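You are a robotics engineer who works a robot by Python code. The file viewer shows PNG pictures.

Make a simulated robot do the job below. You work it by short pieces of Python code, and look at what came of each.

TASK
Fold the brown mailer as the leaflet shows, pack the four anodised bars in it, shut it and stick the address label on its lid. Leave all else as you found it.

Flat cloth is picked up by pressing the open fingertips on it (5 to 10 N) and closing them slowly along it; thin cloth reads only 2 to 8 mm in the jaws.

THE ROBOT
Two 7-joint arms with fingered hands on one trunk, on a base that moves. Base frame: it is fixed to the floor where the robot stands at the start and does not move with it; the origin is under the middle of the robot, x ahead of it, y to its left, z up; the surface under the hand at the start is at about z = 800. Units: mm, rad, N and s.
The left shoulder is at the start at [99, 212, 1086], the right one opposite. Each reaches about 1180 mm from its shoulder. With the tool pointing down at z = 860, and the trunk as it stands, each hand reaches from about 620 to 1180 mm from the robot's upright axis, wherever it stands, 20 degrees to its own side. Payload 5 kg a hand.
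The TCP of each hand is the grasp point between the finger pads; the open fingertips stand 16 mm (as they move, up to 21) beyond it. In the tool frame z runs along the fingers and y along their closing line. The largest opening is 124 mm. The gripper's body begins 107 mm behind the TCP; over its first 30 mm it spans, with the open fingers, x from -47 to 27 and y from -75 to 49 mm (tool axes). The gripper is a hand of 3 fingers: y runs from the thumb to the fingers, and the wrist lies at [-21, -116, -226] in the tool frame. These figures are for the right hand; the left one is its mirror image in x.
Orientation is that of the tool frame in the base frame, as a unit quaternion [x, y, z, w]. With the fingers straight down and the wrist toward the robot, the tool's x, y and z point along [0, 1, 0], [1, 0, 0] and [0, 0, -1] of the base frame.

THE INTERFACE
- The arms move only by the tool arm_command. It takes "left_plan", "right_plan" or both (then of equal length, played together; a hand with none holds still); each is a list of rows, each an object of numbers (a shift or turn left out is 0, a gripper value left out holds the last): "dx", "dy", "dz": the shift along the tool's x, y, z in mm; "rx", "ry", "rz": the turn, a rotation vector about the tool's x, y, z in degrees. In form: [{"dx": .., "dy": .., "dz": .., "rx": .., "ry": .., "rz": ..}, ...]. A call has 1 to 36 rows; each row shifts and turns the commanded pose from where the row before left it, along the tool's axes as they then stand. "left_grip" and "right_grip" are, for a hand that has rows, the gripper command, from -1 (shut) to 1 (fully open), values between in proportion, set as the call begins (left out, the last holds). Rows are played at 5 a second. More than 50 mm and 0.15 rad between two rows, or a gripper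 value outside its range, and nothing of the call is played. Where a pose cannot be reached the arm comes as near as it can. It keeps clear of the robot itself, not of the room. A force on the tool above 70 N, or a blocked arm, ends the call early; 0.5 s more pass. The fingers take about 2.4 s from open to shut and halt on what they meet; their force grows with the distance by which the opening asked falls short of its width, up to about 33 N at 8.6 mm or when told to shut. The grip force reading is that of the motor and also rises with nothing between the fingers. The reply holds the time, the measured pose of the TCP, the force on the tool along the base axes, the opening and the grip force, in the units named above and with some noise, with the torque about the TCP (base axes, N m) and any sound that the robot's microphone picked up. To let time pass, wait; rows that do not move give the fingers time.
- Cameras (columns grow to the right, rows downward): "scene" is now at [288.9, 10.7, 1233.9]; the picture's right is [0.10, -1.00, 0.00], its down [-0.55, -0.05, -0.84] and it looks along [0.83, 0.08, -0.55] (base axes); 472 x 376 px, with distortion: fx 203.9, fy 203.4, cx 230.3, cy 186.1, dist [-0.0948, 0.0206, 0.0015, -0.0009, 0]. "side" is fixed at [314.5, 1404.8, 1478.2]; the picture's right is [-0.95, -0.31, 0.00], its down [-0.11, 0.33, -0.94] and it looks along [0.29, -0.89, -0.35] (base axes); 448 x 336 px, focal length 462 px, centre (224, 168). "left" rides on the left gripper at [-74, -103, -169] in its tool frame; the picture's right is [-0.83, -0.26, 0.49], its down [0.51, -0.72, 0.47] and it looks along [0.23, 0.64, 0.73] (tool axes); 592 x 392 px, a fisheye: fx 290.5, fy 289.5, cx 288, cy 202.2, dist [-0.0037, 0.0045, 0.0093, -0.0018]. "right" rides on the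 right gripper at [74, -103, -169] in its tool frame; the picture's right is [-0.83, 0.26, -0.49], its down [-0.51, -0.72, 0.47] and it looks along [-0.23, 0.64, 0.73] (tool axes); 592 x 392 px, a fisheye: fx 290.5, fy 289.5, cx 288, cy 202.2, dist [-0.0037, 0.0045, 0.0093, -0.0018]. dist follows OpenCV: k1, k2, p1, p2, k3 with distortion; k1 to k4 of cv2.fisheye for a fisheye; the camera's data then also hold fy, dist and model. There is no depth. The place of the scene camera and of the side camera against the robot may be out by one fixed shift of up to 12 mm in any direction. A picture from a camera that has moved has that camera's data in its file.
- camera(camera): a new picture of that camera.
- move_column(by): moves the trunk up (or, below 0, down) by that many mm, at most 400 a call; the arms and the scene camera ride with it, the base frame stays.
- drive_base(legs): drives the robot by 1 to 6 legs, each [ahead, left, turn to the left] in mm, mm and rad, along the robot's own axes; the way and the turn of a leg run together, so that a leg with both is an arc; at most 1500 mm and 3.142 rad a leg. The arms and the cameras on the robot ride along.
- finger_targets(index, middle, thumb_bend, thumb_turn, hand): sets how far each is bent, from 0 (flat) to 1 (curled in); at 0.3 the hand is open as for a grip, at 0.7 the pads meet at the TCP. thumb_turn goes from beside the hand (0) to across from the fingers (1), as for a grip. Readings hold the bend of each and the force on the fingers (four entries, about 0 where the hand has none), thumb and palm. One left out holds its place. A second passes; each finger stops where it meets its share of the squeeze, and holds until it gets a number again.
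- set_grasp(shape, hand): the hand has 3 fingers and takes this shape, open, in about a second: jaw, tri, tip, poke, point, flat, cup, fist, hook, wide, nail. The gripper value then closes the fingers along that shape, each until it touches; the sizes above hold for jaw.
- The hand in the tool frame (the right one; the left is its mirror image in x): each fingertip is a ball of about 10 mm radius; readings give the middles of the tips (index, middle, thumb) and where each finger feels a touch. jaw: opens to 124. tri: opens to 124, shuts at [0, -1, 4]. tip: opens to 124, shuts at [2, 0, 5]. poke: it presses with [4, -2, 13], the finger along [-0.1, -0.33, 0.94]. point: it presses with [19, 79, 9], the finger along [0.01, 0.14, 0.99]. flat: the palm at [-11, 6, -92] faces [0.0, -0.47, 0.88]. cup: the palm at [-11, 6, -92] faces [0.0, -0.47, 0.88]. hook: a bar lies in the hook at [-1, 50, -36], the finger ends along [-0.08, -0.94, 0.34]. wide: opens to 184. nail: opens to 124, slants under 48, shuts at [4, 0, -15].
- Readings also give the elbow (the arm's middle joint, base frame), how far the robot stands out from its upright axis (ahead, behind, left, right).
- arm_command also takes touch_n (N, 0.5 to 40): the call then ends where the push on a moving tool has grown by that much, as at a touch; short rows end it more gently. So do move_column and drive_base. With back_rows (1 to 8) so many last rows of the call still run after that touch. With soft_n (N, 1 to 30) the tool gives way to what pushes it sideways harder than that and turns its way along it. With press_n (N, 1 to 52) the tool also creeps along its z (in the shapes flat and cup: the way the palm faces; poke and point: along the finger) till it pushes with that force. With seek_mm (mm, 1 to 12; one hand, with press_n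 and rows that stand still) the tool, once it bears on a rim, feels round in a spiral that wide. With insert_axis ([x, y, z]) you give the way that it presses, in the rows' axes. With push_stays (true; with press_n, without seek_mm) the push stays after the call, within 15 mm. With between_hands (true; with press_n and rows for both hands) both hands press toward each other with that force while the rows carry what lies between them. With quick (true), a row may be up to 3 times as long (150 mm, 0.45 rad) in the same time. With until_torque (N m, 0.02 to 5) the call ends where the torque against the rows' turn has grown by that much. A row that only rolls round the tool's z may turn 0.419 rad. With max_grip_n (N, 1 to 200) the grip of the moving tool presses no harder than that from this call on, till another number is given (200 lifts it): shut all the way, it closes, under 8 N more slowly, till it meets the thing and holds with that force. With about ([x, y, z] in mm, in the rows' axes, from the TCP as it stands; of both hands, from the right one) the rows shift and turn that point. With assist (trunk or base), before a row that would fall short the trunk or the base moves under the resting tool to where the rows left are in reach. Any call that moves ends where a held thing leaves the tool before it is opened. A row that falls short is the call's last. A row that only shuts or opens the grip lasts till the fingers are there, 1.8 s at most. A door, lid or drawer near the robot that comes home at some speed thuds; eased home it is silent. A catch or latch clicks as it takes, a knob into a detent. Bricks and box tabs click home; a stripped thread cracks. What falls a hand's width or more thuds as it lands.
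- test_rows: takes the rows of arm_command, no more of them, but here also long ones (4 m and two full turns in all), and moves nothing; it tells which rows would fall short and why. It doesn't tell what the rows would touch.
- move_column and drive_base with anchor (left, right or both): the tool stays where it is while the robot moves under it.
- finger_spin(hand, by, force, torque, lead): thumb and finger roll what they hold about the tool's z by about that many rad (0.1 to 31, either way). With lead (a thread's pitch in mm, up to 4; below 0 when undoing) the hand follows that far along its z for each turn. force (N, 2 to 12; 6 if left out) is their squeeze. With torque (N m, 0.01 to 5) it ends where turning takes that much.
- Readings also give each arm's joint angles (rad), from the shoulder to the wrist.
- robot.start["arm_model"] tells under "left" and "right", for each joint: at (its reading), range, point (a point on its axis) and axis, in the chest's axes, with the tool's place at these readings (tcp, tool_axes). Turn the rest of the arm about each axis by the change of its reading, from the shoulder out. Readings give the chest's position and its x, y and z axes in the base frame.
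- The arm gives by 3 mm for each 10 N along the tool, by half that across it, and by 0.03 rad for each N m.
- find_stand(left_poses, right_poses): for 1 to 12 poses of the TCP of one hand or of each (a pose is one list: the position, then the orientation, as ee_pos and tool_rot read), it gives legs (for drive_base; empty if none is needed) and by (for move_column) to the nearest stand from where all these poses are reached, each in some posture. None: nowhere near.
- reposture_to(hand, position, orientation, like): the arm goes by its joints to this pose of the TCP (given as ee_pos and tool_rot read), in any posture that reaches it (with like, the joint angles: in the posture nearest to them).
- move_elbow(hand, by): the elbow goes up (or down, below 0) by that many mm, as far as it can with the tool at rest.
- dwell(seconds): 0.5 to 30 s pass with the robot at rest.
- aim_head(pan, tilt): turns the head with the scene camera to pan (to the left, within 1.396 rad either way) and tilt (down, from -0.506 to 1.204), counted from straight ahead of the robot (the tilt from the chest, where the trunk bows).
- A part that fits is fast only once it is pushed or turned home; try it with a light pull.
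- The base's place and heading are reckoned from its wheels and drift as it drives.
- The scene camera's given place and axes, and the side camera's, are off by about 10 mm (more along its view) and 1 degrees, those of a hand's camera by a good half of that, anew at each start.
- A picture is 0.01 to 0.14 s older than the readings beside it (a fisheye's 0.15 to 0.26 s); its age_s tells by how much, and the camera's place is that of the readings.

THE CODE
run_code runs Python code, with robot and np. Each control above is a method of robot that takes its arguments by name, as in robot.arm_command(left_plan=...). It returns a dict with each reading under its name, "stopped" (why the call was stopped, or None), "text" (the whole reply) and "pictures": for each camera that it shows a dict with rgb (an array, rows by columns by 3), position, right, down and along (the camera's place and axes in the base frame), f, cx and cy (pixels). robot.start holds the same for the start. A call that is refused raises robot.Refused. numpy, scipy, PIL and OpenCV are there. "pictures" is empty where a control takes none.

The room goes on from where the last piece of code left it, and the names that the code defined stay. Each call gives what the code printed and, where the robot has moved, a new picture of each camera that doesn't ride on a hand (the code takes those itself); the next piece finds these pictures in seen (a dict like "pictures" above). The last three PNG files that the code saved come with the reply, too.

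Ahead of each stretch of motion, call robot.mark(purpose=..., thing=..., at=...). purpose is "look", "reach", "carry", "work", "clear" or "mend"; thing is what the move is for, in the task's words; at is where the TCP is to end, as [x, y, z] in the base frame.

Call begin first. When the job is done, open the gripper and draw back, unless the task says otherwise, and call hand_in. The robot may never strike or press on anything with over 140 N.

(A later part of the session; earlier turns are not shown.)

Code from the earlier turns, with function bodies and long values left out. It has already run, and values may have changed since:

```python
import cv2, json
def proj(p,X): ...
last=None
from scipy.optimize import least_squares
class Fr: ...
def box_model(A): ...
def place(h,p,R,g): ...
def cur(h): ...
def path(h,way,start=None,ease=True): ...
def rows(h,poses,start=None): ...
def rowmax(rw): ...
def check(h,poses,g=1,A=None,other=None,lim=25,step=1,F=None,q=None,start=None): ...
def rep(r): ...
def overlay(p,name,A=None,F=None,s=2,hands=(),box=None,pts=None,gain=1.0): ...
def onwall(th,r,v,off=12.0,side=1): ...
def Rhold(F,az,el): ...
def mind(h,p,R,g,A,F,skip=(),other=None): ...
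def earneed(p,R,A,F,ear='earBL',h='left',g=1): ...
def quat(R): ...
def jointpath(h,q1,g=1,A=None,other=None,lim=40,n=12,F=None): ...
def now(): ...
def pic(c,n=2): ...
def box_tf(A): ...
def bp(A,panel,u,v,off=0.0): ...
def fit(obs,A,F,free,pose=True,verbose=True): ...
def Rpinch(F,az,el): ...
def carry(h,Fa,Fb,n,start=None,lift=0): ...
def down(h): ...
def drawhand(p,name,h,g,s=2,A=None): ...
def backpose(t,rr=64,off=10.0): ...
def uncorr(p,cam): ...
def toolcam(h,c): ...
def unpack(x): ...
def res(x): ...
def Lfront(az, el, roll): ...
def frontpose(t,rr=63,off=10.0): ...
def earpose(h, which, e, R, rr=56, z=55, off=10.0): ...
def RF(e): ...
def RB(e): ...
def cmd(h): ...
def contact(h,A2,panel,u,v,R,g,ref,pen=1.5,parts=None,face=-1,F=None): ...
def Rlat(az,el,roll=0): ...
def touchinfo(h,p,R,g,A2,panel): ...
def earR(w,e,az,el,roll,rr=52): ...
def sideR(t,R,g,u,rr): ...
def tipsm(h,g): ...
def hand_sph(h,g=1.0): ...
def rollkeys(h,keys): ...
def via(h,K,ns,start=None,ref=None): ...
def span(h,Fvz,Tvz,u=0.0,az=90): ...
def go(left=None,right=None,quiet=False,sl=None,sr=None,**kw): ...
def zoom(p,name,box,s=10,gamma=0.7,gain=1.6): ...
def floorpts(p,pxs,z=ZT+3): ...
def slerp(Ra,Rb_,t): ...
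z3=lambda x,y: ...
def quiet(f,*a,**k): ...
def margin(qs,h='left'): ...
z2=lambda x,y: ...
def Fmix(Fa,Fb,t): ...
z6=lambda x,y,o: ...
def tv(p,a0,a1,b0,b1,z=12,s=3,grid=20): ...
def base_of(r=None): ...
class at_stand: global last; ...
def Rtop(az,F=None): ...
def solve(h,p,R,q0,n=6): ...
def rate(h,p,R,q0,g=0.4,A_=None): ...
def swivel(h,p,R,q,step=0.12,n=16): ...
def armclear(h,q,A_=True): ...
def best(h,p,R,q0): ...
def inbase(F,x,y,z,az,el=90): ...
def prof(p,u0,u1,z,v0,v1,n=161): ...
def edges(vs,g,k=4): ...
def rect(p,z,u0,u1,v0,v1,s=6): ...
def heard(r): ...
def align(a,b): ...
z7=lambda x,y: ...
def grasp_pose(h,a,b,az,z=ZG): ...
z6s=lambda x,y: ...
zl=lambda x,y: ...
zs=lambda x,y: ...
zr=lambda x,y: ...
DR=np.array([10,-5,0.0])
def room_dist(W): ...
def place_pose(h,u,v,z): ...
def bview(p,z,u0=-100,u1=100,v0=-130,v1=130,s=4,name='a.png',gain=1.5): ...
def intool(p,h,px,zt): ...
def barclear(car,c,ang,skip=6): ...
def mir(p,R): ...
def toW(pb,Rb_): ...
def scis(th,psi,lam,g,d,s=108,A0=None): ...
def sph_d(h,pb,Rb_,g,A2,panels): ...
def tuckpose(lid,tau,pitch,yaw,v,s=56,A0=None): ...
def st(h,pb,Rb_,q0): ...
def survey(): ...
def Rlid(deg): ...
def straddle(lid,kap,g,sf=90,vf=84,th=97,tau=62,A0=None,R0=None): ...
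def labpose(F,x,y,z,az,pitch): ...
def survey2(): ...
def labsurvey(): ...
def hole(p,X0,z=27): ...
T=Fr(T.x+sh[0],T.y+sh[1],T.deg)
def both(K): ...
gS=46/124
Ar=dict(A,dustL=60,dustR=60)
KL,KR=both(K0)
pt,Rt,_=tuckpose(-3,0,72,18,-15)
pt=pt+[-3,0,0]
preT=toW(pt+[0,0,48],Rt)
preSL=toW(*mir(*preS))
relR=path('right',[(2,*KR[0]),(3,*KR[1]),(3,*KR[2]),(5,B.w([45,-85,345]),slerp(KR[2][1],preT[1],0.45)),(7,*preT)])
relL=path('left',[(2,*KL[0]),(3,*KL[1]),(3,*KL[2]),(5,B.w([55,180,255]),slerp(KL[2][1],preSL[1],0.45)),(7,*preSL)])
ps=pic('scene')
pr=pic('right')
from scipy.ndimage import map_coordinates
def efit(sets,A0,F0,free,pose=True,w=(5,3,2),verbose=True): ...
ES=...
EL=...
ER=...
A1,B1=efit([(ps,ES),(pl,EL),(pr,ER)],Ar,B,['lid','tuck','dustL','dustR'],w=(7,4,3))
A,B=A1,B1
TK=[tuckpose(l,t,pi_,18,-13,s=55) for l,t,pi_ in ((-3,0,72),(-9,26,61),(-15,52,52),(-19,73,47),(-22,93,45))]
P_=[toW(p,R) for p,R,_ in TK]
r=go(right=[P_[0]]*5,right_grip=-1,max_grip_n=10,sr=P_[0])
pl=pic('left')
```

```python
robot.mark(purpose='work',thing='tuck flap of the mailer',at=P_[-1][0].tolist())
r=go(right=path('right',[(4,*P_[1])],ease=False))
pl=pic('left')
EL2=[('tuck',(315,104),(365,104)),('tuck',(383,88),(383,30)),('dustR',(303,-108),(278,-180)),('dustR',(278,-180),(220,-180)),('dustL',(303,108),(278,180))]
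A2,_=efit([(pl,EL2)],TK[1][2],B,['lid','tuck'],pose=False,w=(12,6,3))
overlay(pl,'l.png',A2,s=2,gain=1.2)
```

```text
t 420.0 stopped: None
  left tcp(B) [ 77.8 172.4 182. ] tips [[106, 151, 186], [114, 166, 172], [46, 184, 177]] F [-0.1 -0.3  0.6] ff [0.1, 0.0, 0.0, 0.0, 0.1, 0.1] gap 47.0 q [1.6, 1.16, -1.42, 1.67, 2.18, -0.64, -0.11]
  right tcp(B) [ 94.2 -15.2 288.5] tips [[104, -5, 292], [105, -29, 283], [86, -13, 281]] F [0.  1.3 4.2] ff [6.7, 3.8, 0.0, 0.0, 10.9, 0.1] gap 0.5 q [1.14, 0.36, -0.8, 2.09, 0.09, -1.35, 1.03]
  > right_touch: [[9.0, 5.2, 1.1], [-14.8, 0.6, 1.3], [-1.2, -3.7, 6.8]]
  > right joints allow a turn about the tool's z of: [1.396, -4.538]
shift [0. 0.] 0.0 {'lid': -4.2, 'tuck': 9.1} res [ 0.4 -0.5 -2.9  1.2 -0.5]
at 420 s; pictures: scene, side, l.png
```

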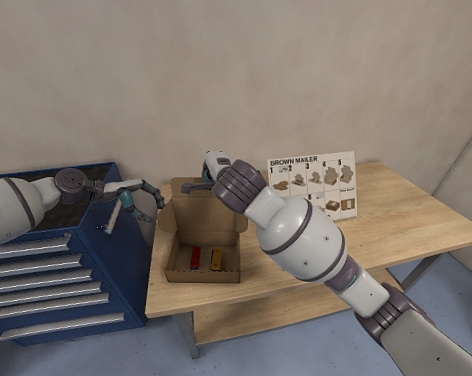

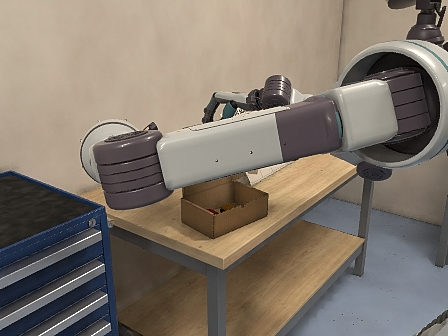

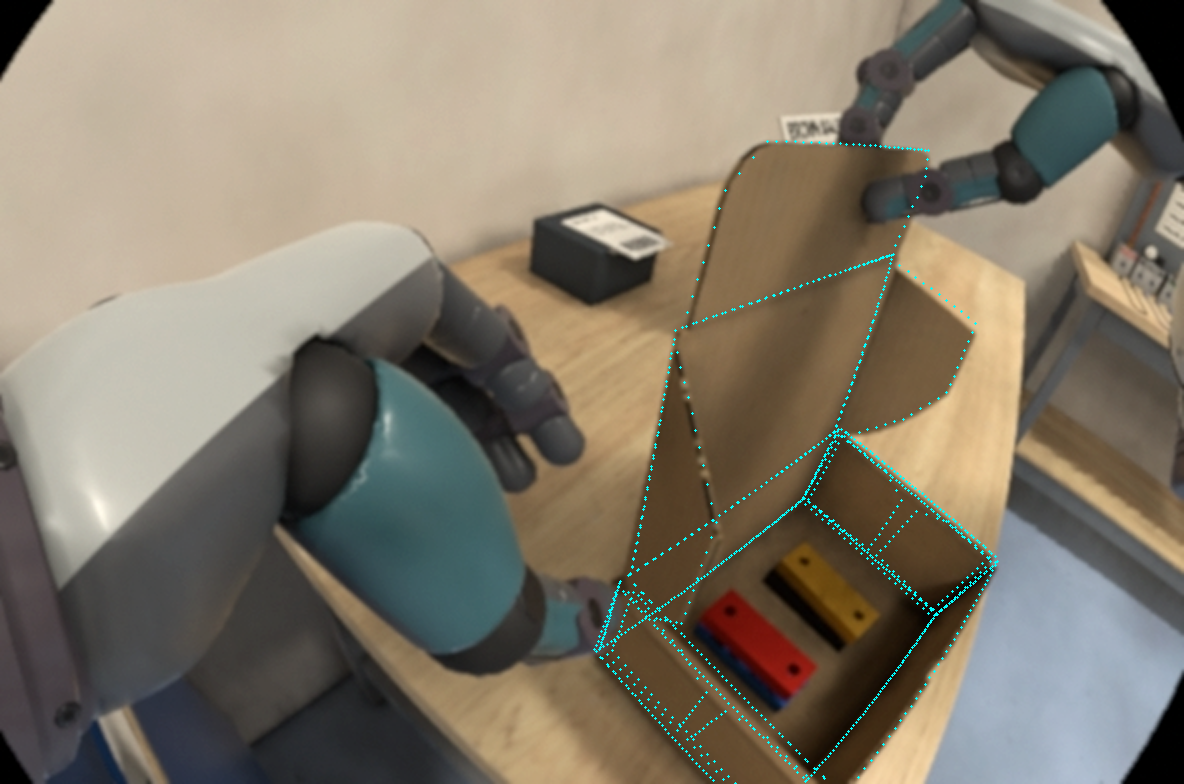

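```python
fo=path('right',[(3,*P_[2]),(3,*P_[3]),(3,*P_[4])],start=P_[1],ease=False)
r=go(right=fo,sr=P_[1])
pl=pic('left')
A2,_=efit([(pl,EL2)],TK[4][2],B,['lid','tuck'],pose=False,w=(12,6,3))
overlay(pl,'l.png',A2,s=2,gain=1.2)
```

```text
t 422.2 stopped: None
  left tcp(B) [ 77.3 171.9 183.1] tips [[105, 151, 187], [113, 166, 173], [45, 183, 178]] F [ 1.  -0.6  0.4] ff [0.0, 0.0, 0.0, 0.0, 0.1, 0.1] gap 47.0 q [1.6, 1.16, -1.42, 1.67, 2.18, -0.64, -0.11]
  right tcp(B) [ 86.9 -14.6 248.7] tips [[96, -5, 255], [103, -28, 248], [82, -13, 240]] F [-0.3  0.7 10. ] ff [4.9, 11.5, 0.0, 0.1, 8.0, 0.0] gap 0.9 q [0.97, 0.41, -0.87, 2.1, -0.31, -1.05, 1.14]
  > right_touch: [[8.5, 3.4, 6.3], [-16.6, 4.8, 7.5], [1.9, -0.8, 0.6]]
  > right joints allow a turn about the tool's z of: [1.92, -5.934]
shift [0. 0.] 0.0 {'lid': -16.1, 'tuck': 74.4} res [ 1.6 -0.3  0.  -0.2  0.3]
at 422 s; pictures: scene, side, l.png
```

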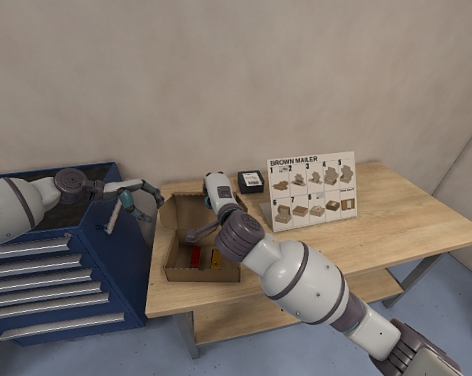

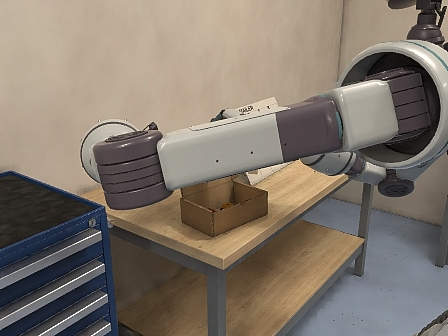

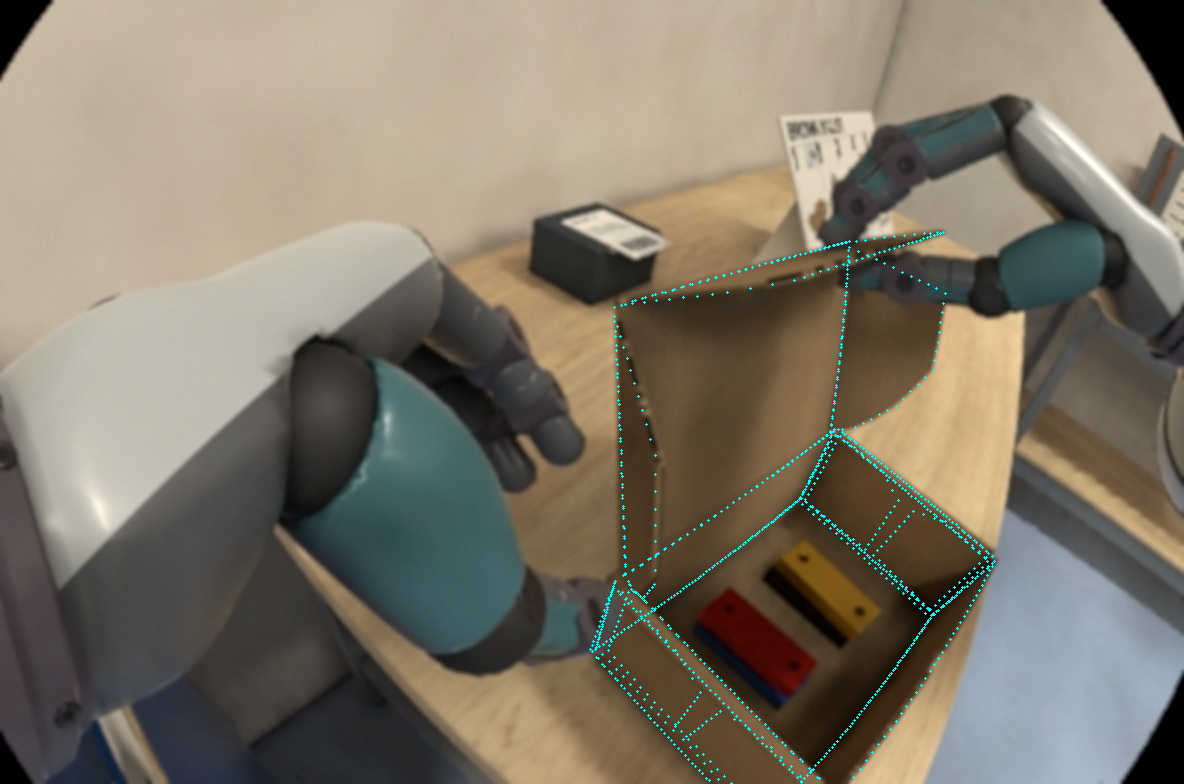

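```python
p0,R0=cur('right'); Mi=np.linalg.inv(box_tf(A2)['tuck']); X=B.l(p0+R0@np.array([0,0,5.])); loc=Mi[:3,:3]@X+Mi[:3,3]; print(loc)
sP=loc[0]-307
pe,Re,Ae=tuckpose(-18,93,29,18,loc[1],s=sP); pe=pe+box_tf(Ae)['tuck'][:3,2]*(loc[2]-1.5)
Pe=toW(pe,Re); print(np.round(pe))
fo=path('right',[(4,*Pe)],start=P_[4],ease=False)
check('right',fo,0.03,Ae,None,lim=20,start=P_[4])
r=go(right=fo,sr=P_[4])
pl=pic('left')
A2,_=efit([(pl,EL2)],Ae,B,['lid','tuck'],pose=False,w=(10,5,3))
overlay(pl,'l.png',A2,s=2,gain=1.2)
```

```text
[350.68167792 -13.08066269   4.34209669]
[ 86. -15. 234.]
right 4 rows, max (np.float64(1.8), np.float64(0.07))
   0 ['tuck:thb_tip:-1']  
   1 ['tuck:mid_tip:-2']  
   2 ['tuck:mid_tip:-3']  
   3 ['tuck:mid_tip:-4']  
   q end [ 0.83  0.39 -0.86  2.04 -0.76 -0.79  1.32] elbow [-304. -576.   89.]
t 423.5 stopped: None
  left tcp(B) [ 77.6 171.6 183.2] tips [[106, 150, 187], [114, 165, 173], [46, 183, 178]] F [ 0.2 -0.2  0.3] ff [0.0, 0.0, 0.0, 0.0, 0.1, 0.0] gap 47.0 q [1.6, 1.16, -1.42, 1.67, 2.17, -0.64, -0.11]
  right tcp(B) [ 85.8 -15.7 240.2] tips [[93, -7, 248], [102, -29, 244], [84, -15, 232]] F [-0.1  0.9  6.7] ff [5.3, 8.7, 0.0, 0.0, 7.3, 0.0] gap 2.6 q [0.83, 0.39, -0.86, 2.05, -0.75, -0.8, 1.3]
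  > right_touch: [[7.5, 3.0, 4.9], [-15.5, 3.8, 7.5], [2.5, -0.9, 1.6]]
  > right joints allow a turn about the tool's z of: [2.793, -2.443]
shift [0. 0.] 0.0 {'lid': -16.4, 'tuck': 85.9} res [ 0.9 -0.5 -1.5 -0.5  0.2]
at 424 s; pictures: scene, side, l.png
```

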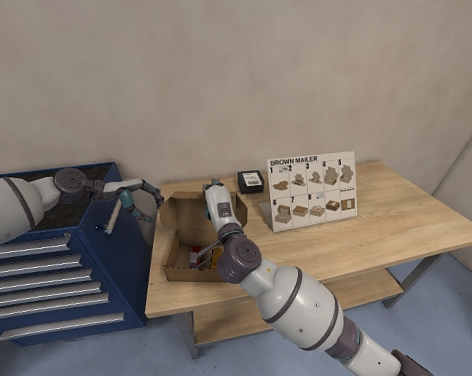

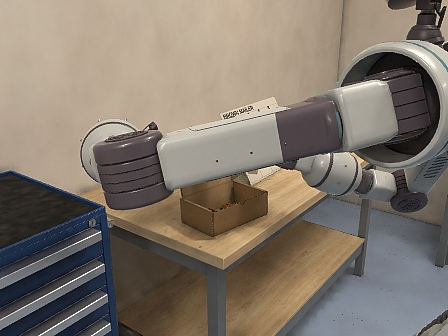

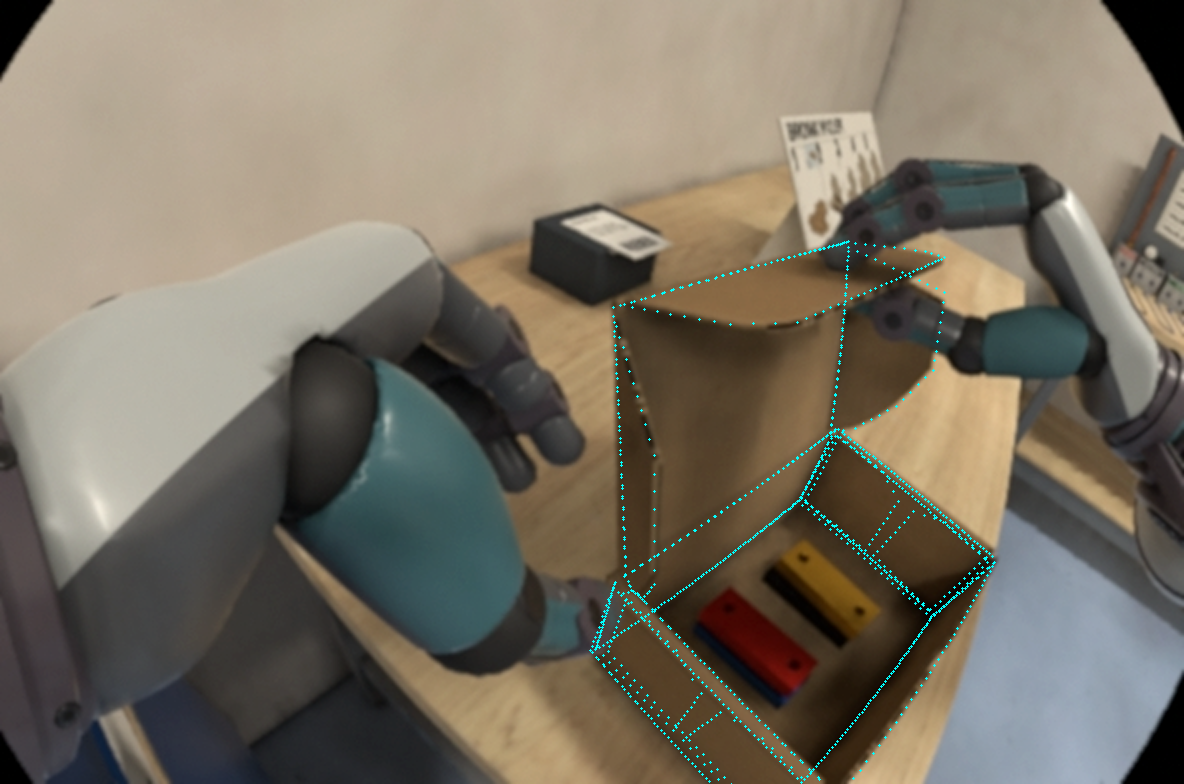

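```python
p1=(Pe[0]-[0,0,6],Pe[1])
pb_,Rb_,Ab=tuckpose(-3,55,38,18,-14,s=42); Pb=toW(pb_,Rb_)
back=[(Pe[0]-[0,0,3],Pe[1]),p1]+path('right',[(5,*Pb)],start=p1)
dt=box_tf(Ab)['tuck'][:3,0]
ps0,Rs0,_=straddle(-3,0,gS,tau=55); preSR=toW(ps0+[0,-62,12],Rs0)
outR=[Pb]*2+path('right',[(3,B.w(pb_+dt*58),None),(5,B.w([5,-135,300]),slerp(Pb[1],preSR[1],0.45)),(4,B.w([55,-190,255]),slerp(Pb[1],preSR[1],0.85)),(4,*preSR)],start=Pb)
print(rowmax(rows('right',back,Pe)))
check('right',outR,46/124,Ab,place('left',*cur('left'),gS)[0],lim=14,start=Pb)
assert rowmax(rows('right',outR,Pb))[1]<0.15
r=go(right=back,sr=Pe)
if not r['stopped']:
    robot.mark(purpose='reach',thing='lid of the mailer',at=toW(ps0,Rs0)[0].tolist())
    r=go(right=outR,sr=Pb,right_grip=47/62-1)
ps=pic('scene'); pl=pic('left'); pr=pic('right')
ER2=[(a,(b[0],-b[1]),(c[0],-c[1])) for a,b,c in [('tuck',(315,104),(365,104)),('tuck',(383,88),(383,30)),('dustL',(303,-108),(278,-180)),('dustL',(278,-180),(220,-180)),('dustR',(303,108),(278,180)),('outL',(-79,-200),(79,-200)),('front',(-159,-110),(-159,-20)),('front',(-159,110),(-159,20))]]
A1,B1=efit([(ps,ES),(pl,EL),(pr,ER2)],Ab,B,['lid','tuck','dustL','dustR'],w=(9,5,3))
overlay(ps,'s.png',A1,F=B1,s=5,box=(90,140,290,300),gain=1.3); overlay(pl,'l.png',A1,F=B1,s=2,gain=1.2); overlay(pr,'r.png',A1,F=B1,s=2,gain=1.2)
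```

```text
(np.float64(12.4), np.float64(0.047))
right 18 rows, max (np.float64(30.0), np.float64(0.123))
   q end [ 1.16  0.82 -0.82  1.8   1.44 -0.84  0.45] elbow [-293. -756.  258.]
t 425.3 stopped: None
  left tcp(B) [ 78.1 171.3 182.1] tips [[106, 150, 186], [114, 165, 172], [46, 182, 177]] F [-0.2  0.7  0.6] ff [0.0, 0.1, 0.0, 0.0, 0.1, 0.1] gap 47.0 q [1.6, 1.16, -1.42, 1.67, 2.18, -0.64, -0.11]
  right tcp(B) [ 60.5 -16.6 261.5] tips [[69, -8, 268], [74, -29, 263], [56, -14, 255]] F [0.1 0.9 0.6] ff [3.3, 4.9, 0.0, 0.1, 8.3, 0.0] gap 0.9 q [0.9, 0.42, -0.87, 2.17, -0.46, -1.0, 1.15]
  > right_touch: [[9.3, 3.0, 5.2], [-14.7, 2.0, 5.9], [0.5, 0.8, 2.7]]
  > right joints allow a turn about the tool's z of: [2.094, -2.443]
t 430.9 stopped: None
  left tcp(B) [ 78.  170.9 181.9] tips [[106, 150, 186], [114, 165, 172], [46, 182, 177]] F [ 0.6  0.4 -0.2] ff [0.0, 0.0, 0.0, 0.1, 0.0, 0.1] gap 47.0 q [1.6, 1.16, -1.42, 1.67, 2.17, -0.64, -0.1]
  right tcp(B) [  75.4 -170.5  183.2] tips [[102, -150, 188], [110, -166, 173], [43, -182, 177]] F [ 0.5 -0.2  0.2] ff [0.1, 0.0, 0.1, 0.0, 0.0, 0.0] gap 45.9 q [1.16, 0.82, -0.8, 1.8, 1.44, -0.86, 0.45]
  > right joints allow a turn about the tool's z of: [2.793, -3.142]
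shift [0.4 1.8] -0.68 {'lid': -3.4, 'tuck': 51.7, 'dustL': 60.3, 'dustR': 60.2} res [ 0.2  0.4 -0.2  0.3  0.   0.3 -0.1  0.5  1.5  0.5  0.5 -0.2 -1.3 -2.   0.9  0.5  0.3  1.8  0.   0.1 -2.8 -0.1  1.2 -0.   0.5 -0.5  1.   0.1]
at 431 s; pictures: scene, side, s.png, l.png, r.png
```

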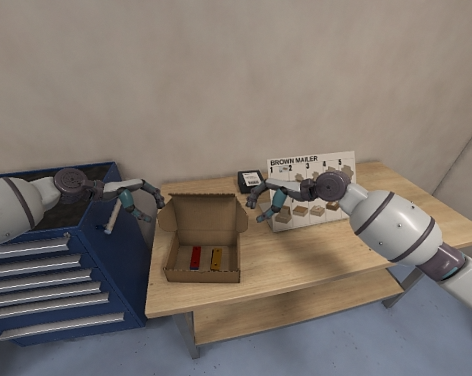

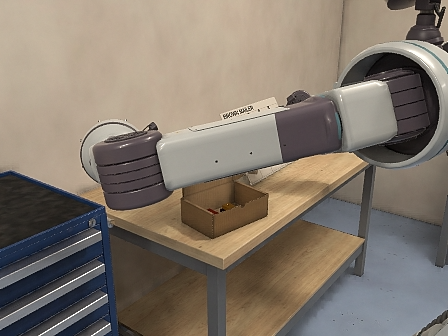

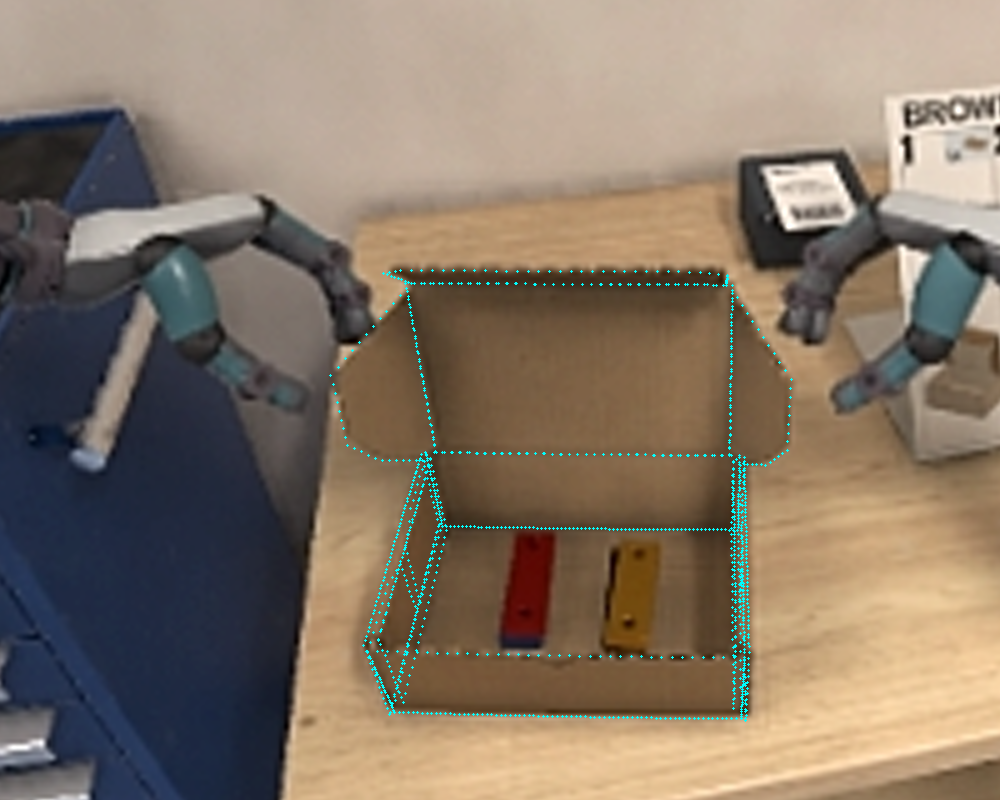

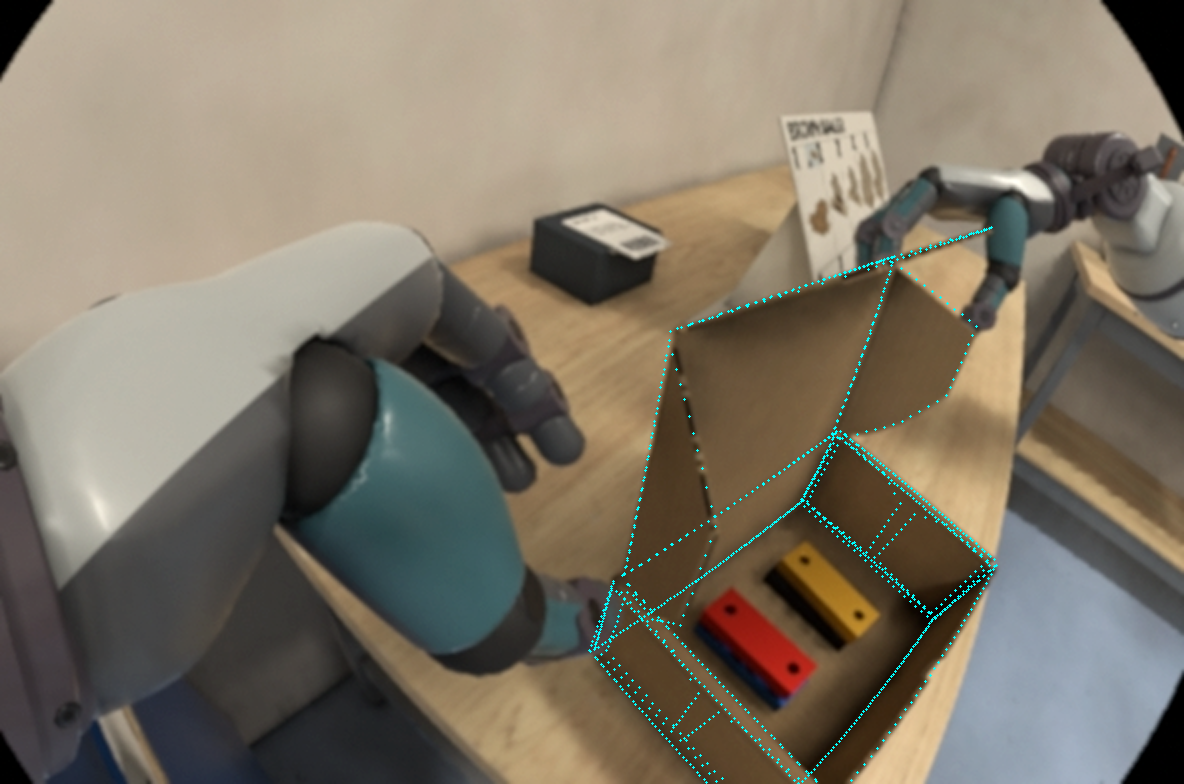

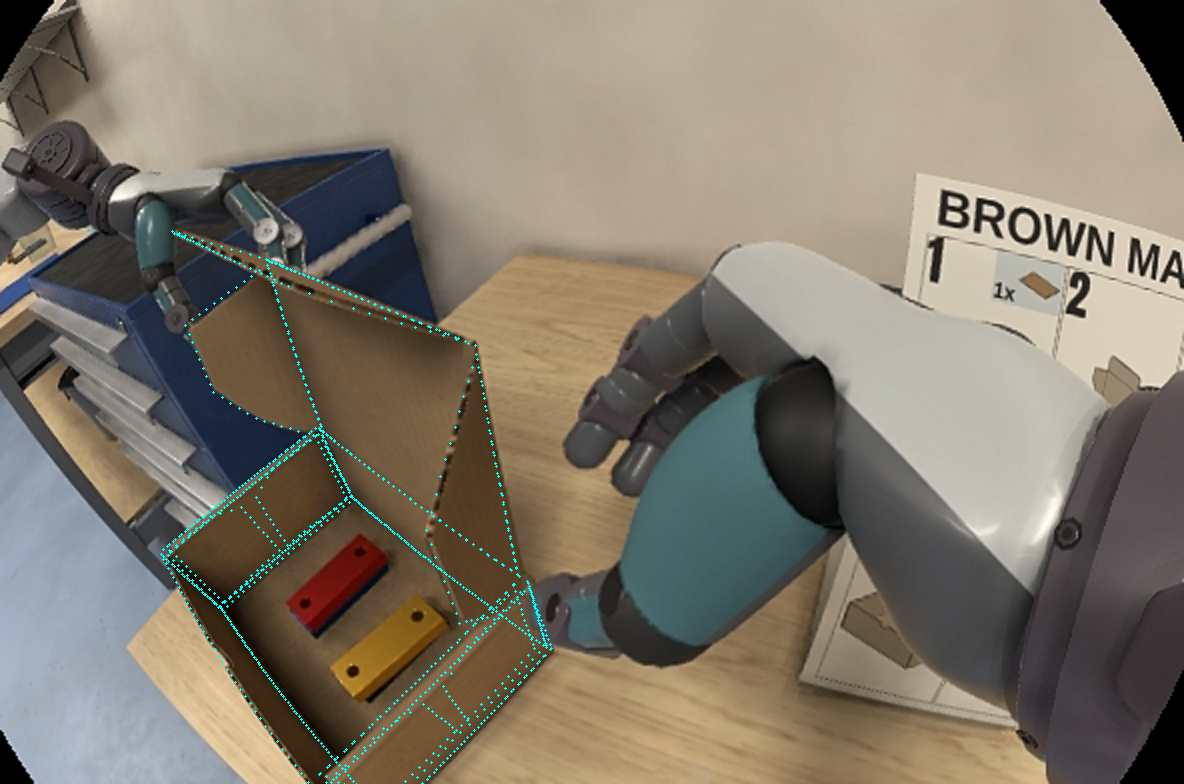

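```python
A,B=A1,B1; PG=box_model(A); tau0=A['tuck']
SK=[]
for lid in (-3.4,10,24,38,52):
    p,R,A2=straddle(lid,0.5*(lid+3.4),gS,sf=90,vf=82,th=100,tau=tau0)
    o=sph_d('right',p,R,gS,A2,['lid','tuck','dustR','stripR']); Mi=np.linalg.inv(box_tf(A2)['lid']); tp=tipsm('right',gS)@R.T+p
    print(lid,np.round(p),{k[0]+':'+k[1]:round(x) for k,x in o.items() if x<15},np.round(tp@Mi[:3,:3].T+Mi[:3,3]-[159,0,1.5]).tolist())
    SK.append((p,R,A2))
KL,KR=both([(SK[0][0]+[4,-30,4],SK[0][1]),(SK[0][0]+[2,0,0],SK[0][1])]+[(p,R) for p,R,_ in SK[1:]])
ns=[3,4,3,3]
mL=path('left',[(n,*k) for n,k in zip(ns,KL)]); mR=path('right',[(n,*k) for n,k in zip(ns,KR)])
check('left',mL,gS,None,None,lim=30); check('right',mR,gS,None,None,lim=30)
robot.mark(purpose='work',thing='lid of the mailer',at=KR[3][0].tolist())
r=go(left=mL,right=mR)
ps=pic('scene'); pl=pic('left'); pr=pic('right'); A2=SK[2][2]
overlay(ps,'s.png',A2,s=5,box=(90,140,290,300),gain=1.3); overlay(pl,'l.png',None,s=2,gain=1.3); overlay(pr,'r.png',None,s=2,gain=1.3)
```

```text
-3.4 [  75. -105.  169.] {'lid:idx': 0, 'lid:mid': 10, 'dustR:mid': 12, 'dustR:thb': 1} [[90.0, -82.0, -11.0], [75.0, -99.0, -21.0], [74.0, -113.0, 45.0]]
10 [  55. -105.  168.] {'lid:idx': 0, 'lid:mid': 8, 'dustR:mid': 10, 'dustR:thb': 2} [[90.0, -82.0, -11.0], [74.0, -99.0, -20.0], [80.0, -113.0, 47.0]]
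24 [  34. -105.  162.] {'lid:idx': 0, 'lid:mid': 6, 'dustR:mid': 8, 'dustR:thb': 2} [[90.0, -82.0, -12.0], [73.0, -99.0, -18.0], [88.0, -113.0, 48.0]]
38 [  14. -105.  151.] {'lid:idx': 0, 'lid:mid': 4, 'dustR:mid': 6, 'dustR:thb': 2} [[90.0, -82.0, -11.0], [73.0, -99.0, -15.0], [95.0, -113.0, 48.0]]
52 [  -2. -105.  135.] {'lid:idx': 0, 'lid:mid': 2, 'dustR:mid': 4, 'dustR:thb': 2} [[90.0, -82.0, -11.0], [72.0, -99.0, -13.0], [102.0, -113.0, 47.0]]
left 13 rows, max (np.float64(15.7), np.float64(0.05))
   q end [ 1.52  1.2  -1.45  1.9   2.02 -0.3  -0.14] elbow [-134.  425.  402.]
right 13 rows, max (np.float64(16.4), np.float64(0.05))
   q end [ 1.04  0.8  -0.84  1.99  1.03 -0.66  0.62] elbow [-315. -742.  218.]
t 434.0 stopped: None
  left tcp(B) [ 32.4 105.4 162.9] tips [[59, 84, 174], [70, 99, 162], [1, 115, 150]] F [0.2 1.9 0.6] ff [0.0, 0.0, 0.1, 0.0, 1.3, 0.1] gap 47.1 q [1.5, 1.2, -1.44, 1.9, 2.03, -0.3, -0.15]
  right tcp(B) [  35.7 -104.1  162.6] tips [[61, -83, 174], [72, -100, 160], [6, -114, 149]] F [-0.4 -1.7  0.7] ff [0.2, 0.1, 0.1, 0.0, 1.4, 0.0] gap 47.3 q [1.04, 0.8, -0.84, 1.99, 1.02, -0.66, 0.63]
  > left_touch: [-, -, [-7.4, -31.3, 9.8]]
  > right_touch: [-, -, [7.1, -30.4, 9.2]]
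  > left joints allow a turn about the tool's z of: [0.0, 0.0]
  > right joints allow a turn about the tool's z of: [2.443, -0.175]
at 434 s; pictures: scene, side, s.png, l.png, r.png
```

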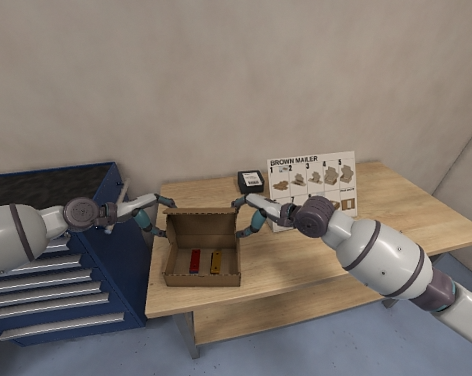

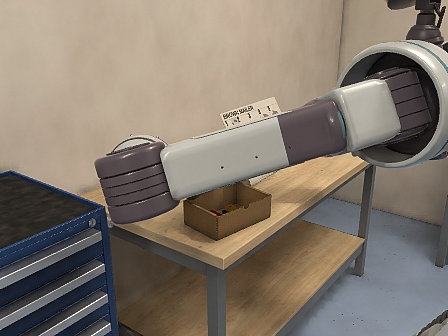

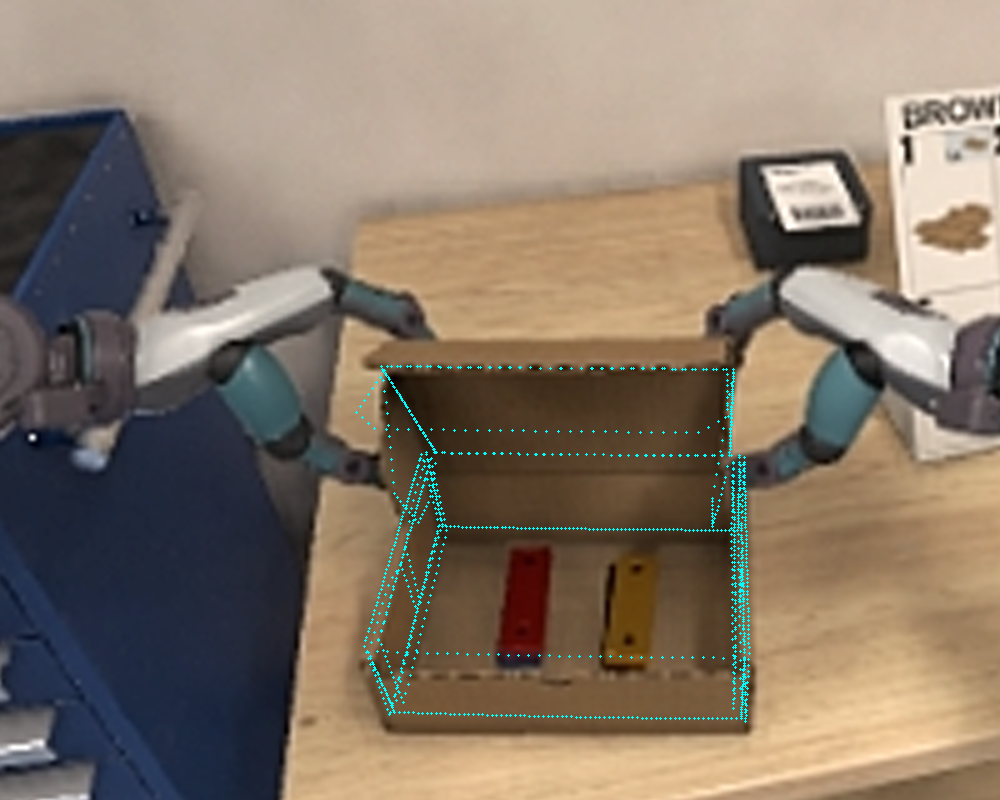

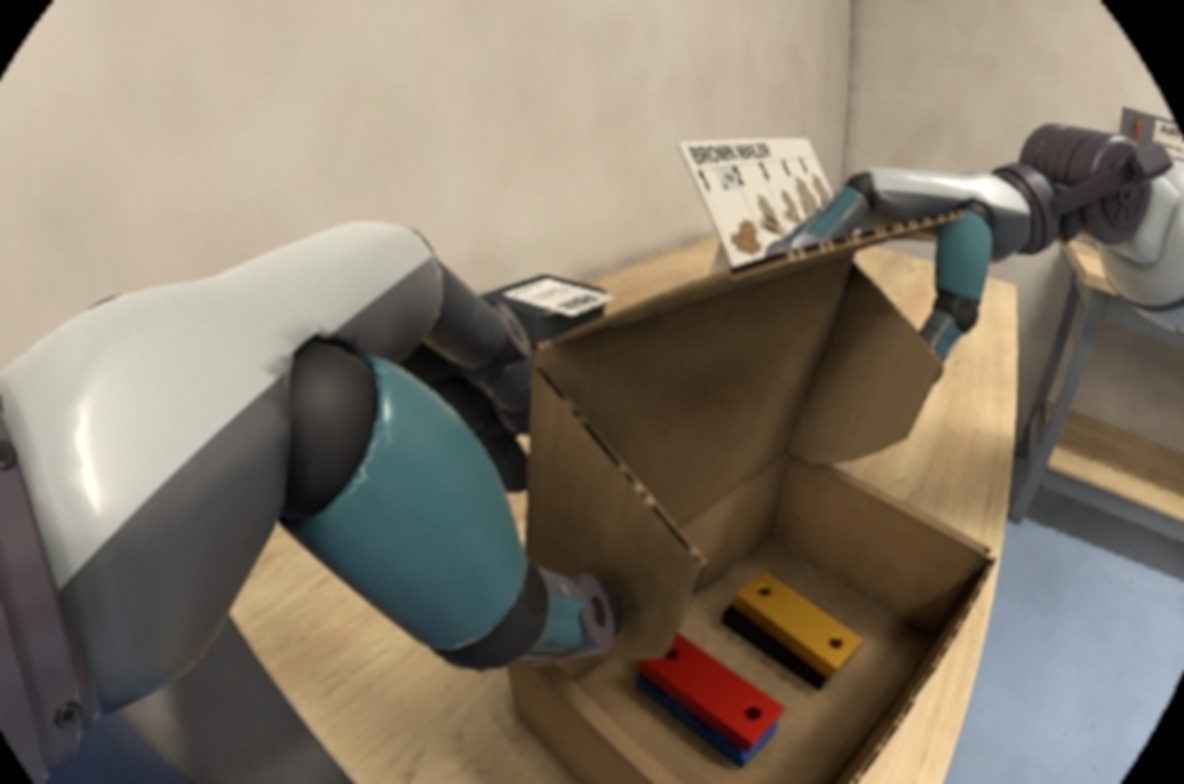

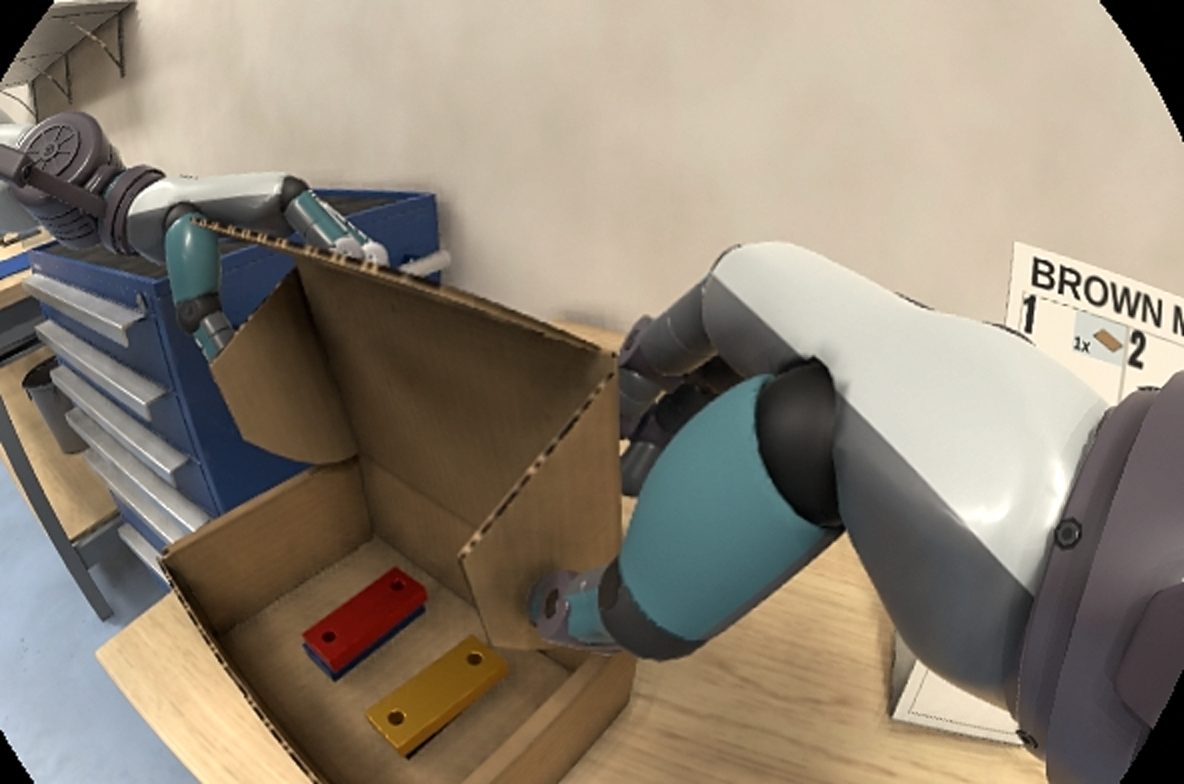

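```python
Bg=Fr(*(B.w([-17,0,0])[:2]),B.deg); Ag=dict(SK[1][2],lid=12)
EL3=[('dustR',(303,-108),(278,-180)),('dustR',(278,-180),(220,-180)),('dustR',(220,-180),(188,-156)),('dustL',(303,108),(278,180)),('dustL',(278,180),(220,180)),('dustL',(300,108),(240,108)),('outR',(-79,-200),(20,-200)),('front',(-159,-110),(-159,-20)),('front',(-159,110),(-159,20)),('tuck',(383,88),(383,-20))]
flip=lambda E:[({'dustL':'dustR','dustR':'dustL','outR':'outL','outL':'outR'}.get(a,a),(b[0],-b[1]),(c[0],-c[1])) for a,b,c in E]
ES3=[('tuck',(307,90),(307,-90)),('front',(-76,115),(-76,-115)),('front',(-80,115.5),(-159,115.5)),('front',(-80,-115.5),(-159,-115.5)),('outR',(-79,-200),(79,-200))]
A1,B1=efit([(ps,ES3),(pl,EL3),(pr,flip(EL3))],Ag,Bg,['lid','tuck','dustL','dustR'],w=(12,7,4,3))
overlay(ps,'s.png',A1,F=B1,s=5,box=(90,160,290,320),gain=1.3); overlay(pl,'l.png',A1,F=B1,s=2,gain=1.3); overlay(pr,'r.png',A1,F=B1,s=2,gain=1.3)
print('corners in T',np.round(T.l(B1.w([[-80,120,0],[-80,-120,0]]))-np.r_[DR[:2],0]))
for h in ('left','right'):
    p,R=cur(h); Mi=np.linalg.inv(box_tf(A1)['lid']); tp=B1.l(np.array(last[h+'_fingertips'])@R.T+p); print(np.round(tp@Mi[:3,:3].T+Mi[:3,3]-[159,0,1.5]).tolist())
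```

```text
shift [ 3.7 -1. ] 1.26 {'lid': 13.5, 'tuck': 47.8, 'dustL': 95.5, 'dustR': 96.7} res [ 1.1  0.2  1.  -1.2  1.2 -0.5  2.7  0.7 -1.1  1.5  0.1  2.1 -0.7 -0.5 -0.9  0.5 -0.1  1.1 -0.4  0.1  0.9 -0.   1.6 -0.5 -1. ]
corners in T [[  76.  -60.    0.]
 [  34. -296.    0.]]
[[91.0, 84.0, -11.0], [77.0, 98.0, -19.0], [78.0, 116.0, 49.0]]
[[91.0, -84.0, -9.0], [76.0, -101.0, -17.0], [78.0, -113.0, 50.0]]
at 434 s; pictures: s.png, l.png, r.png
```

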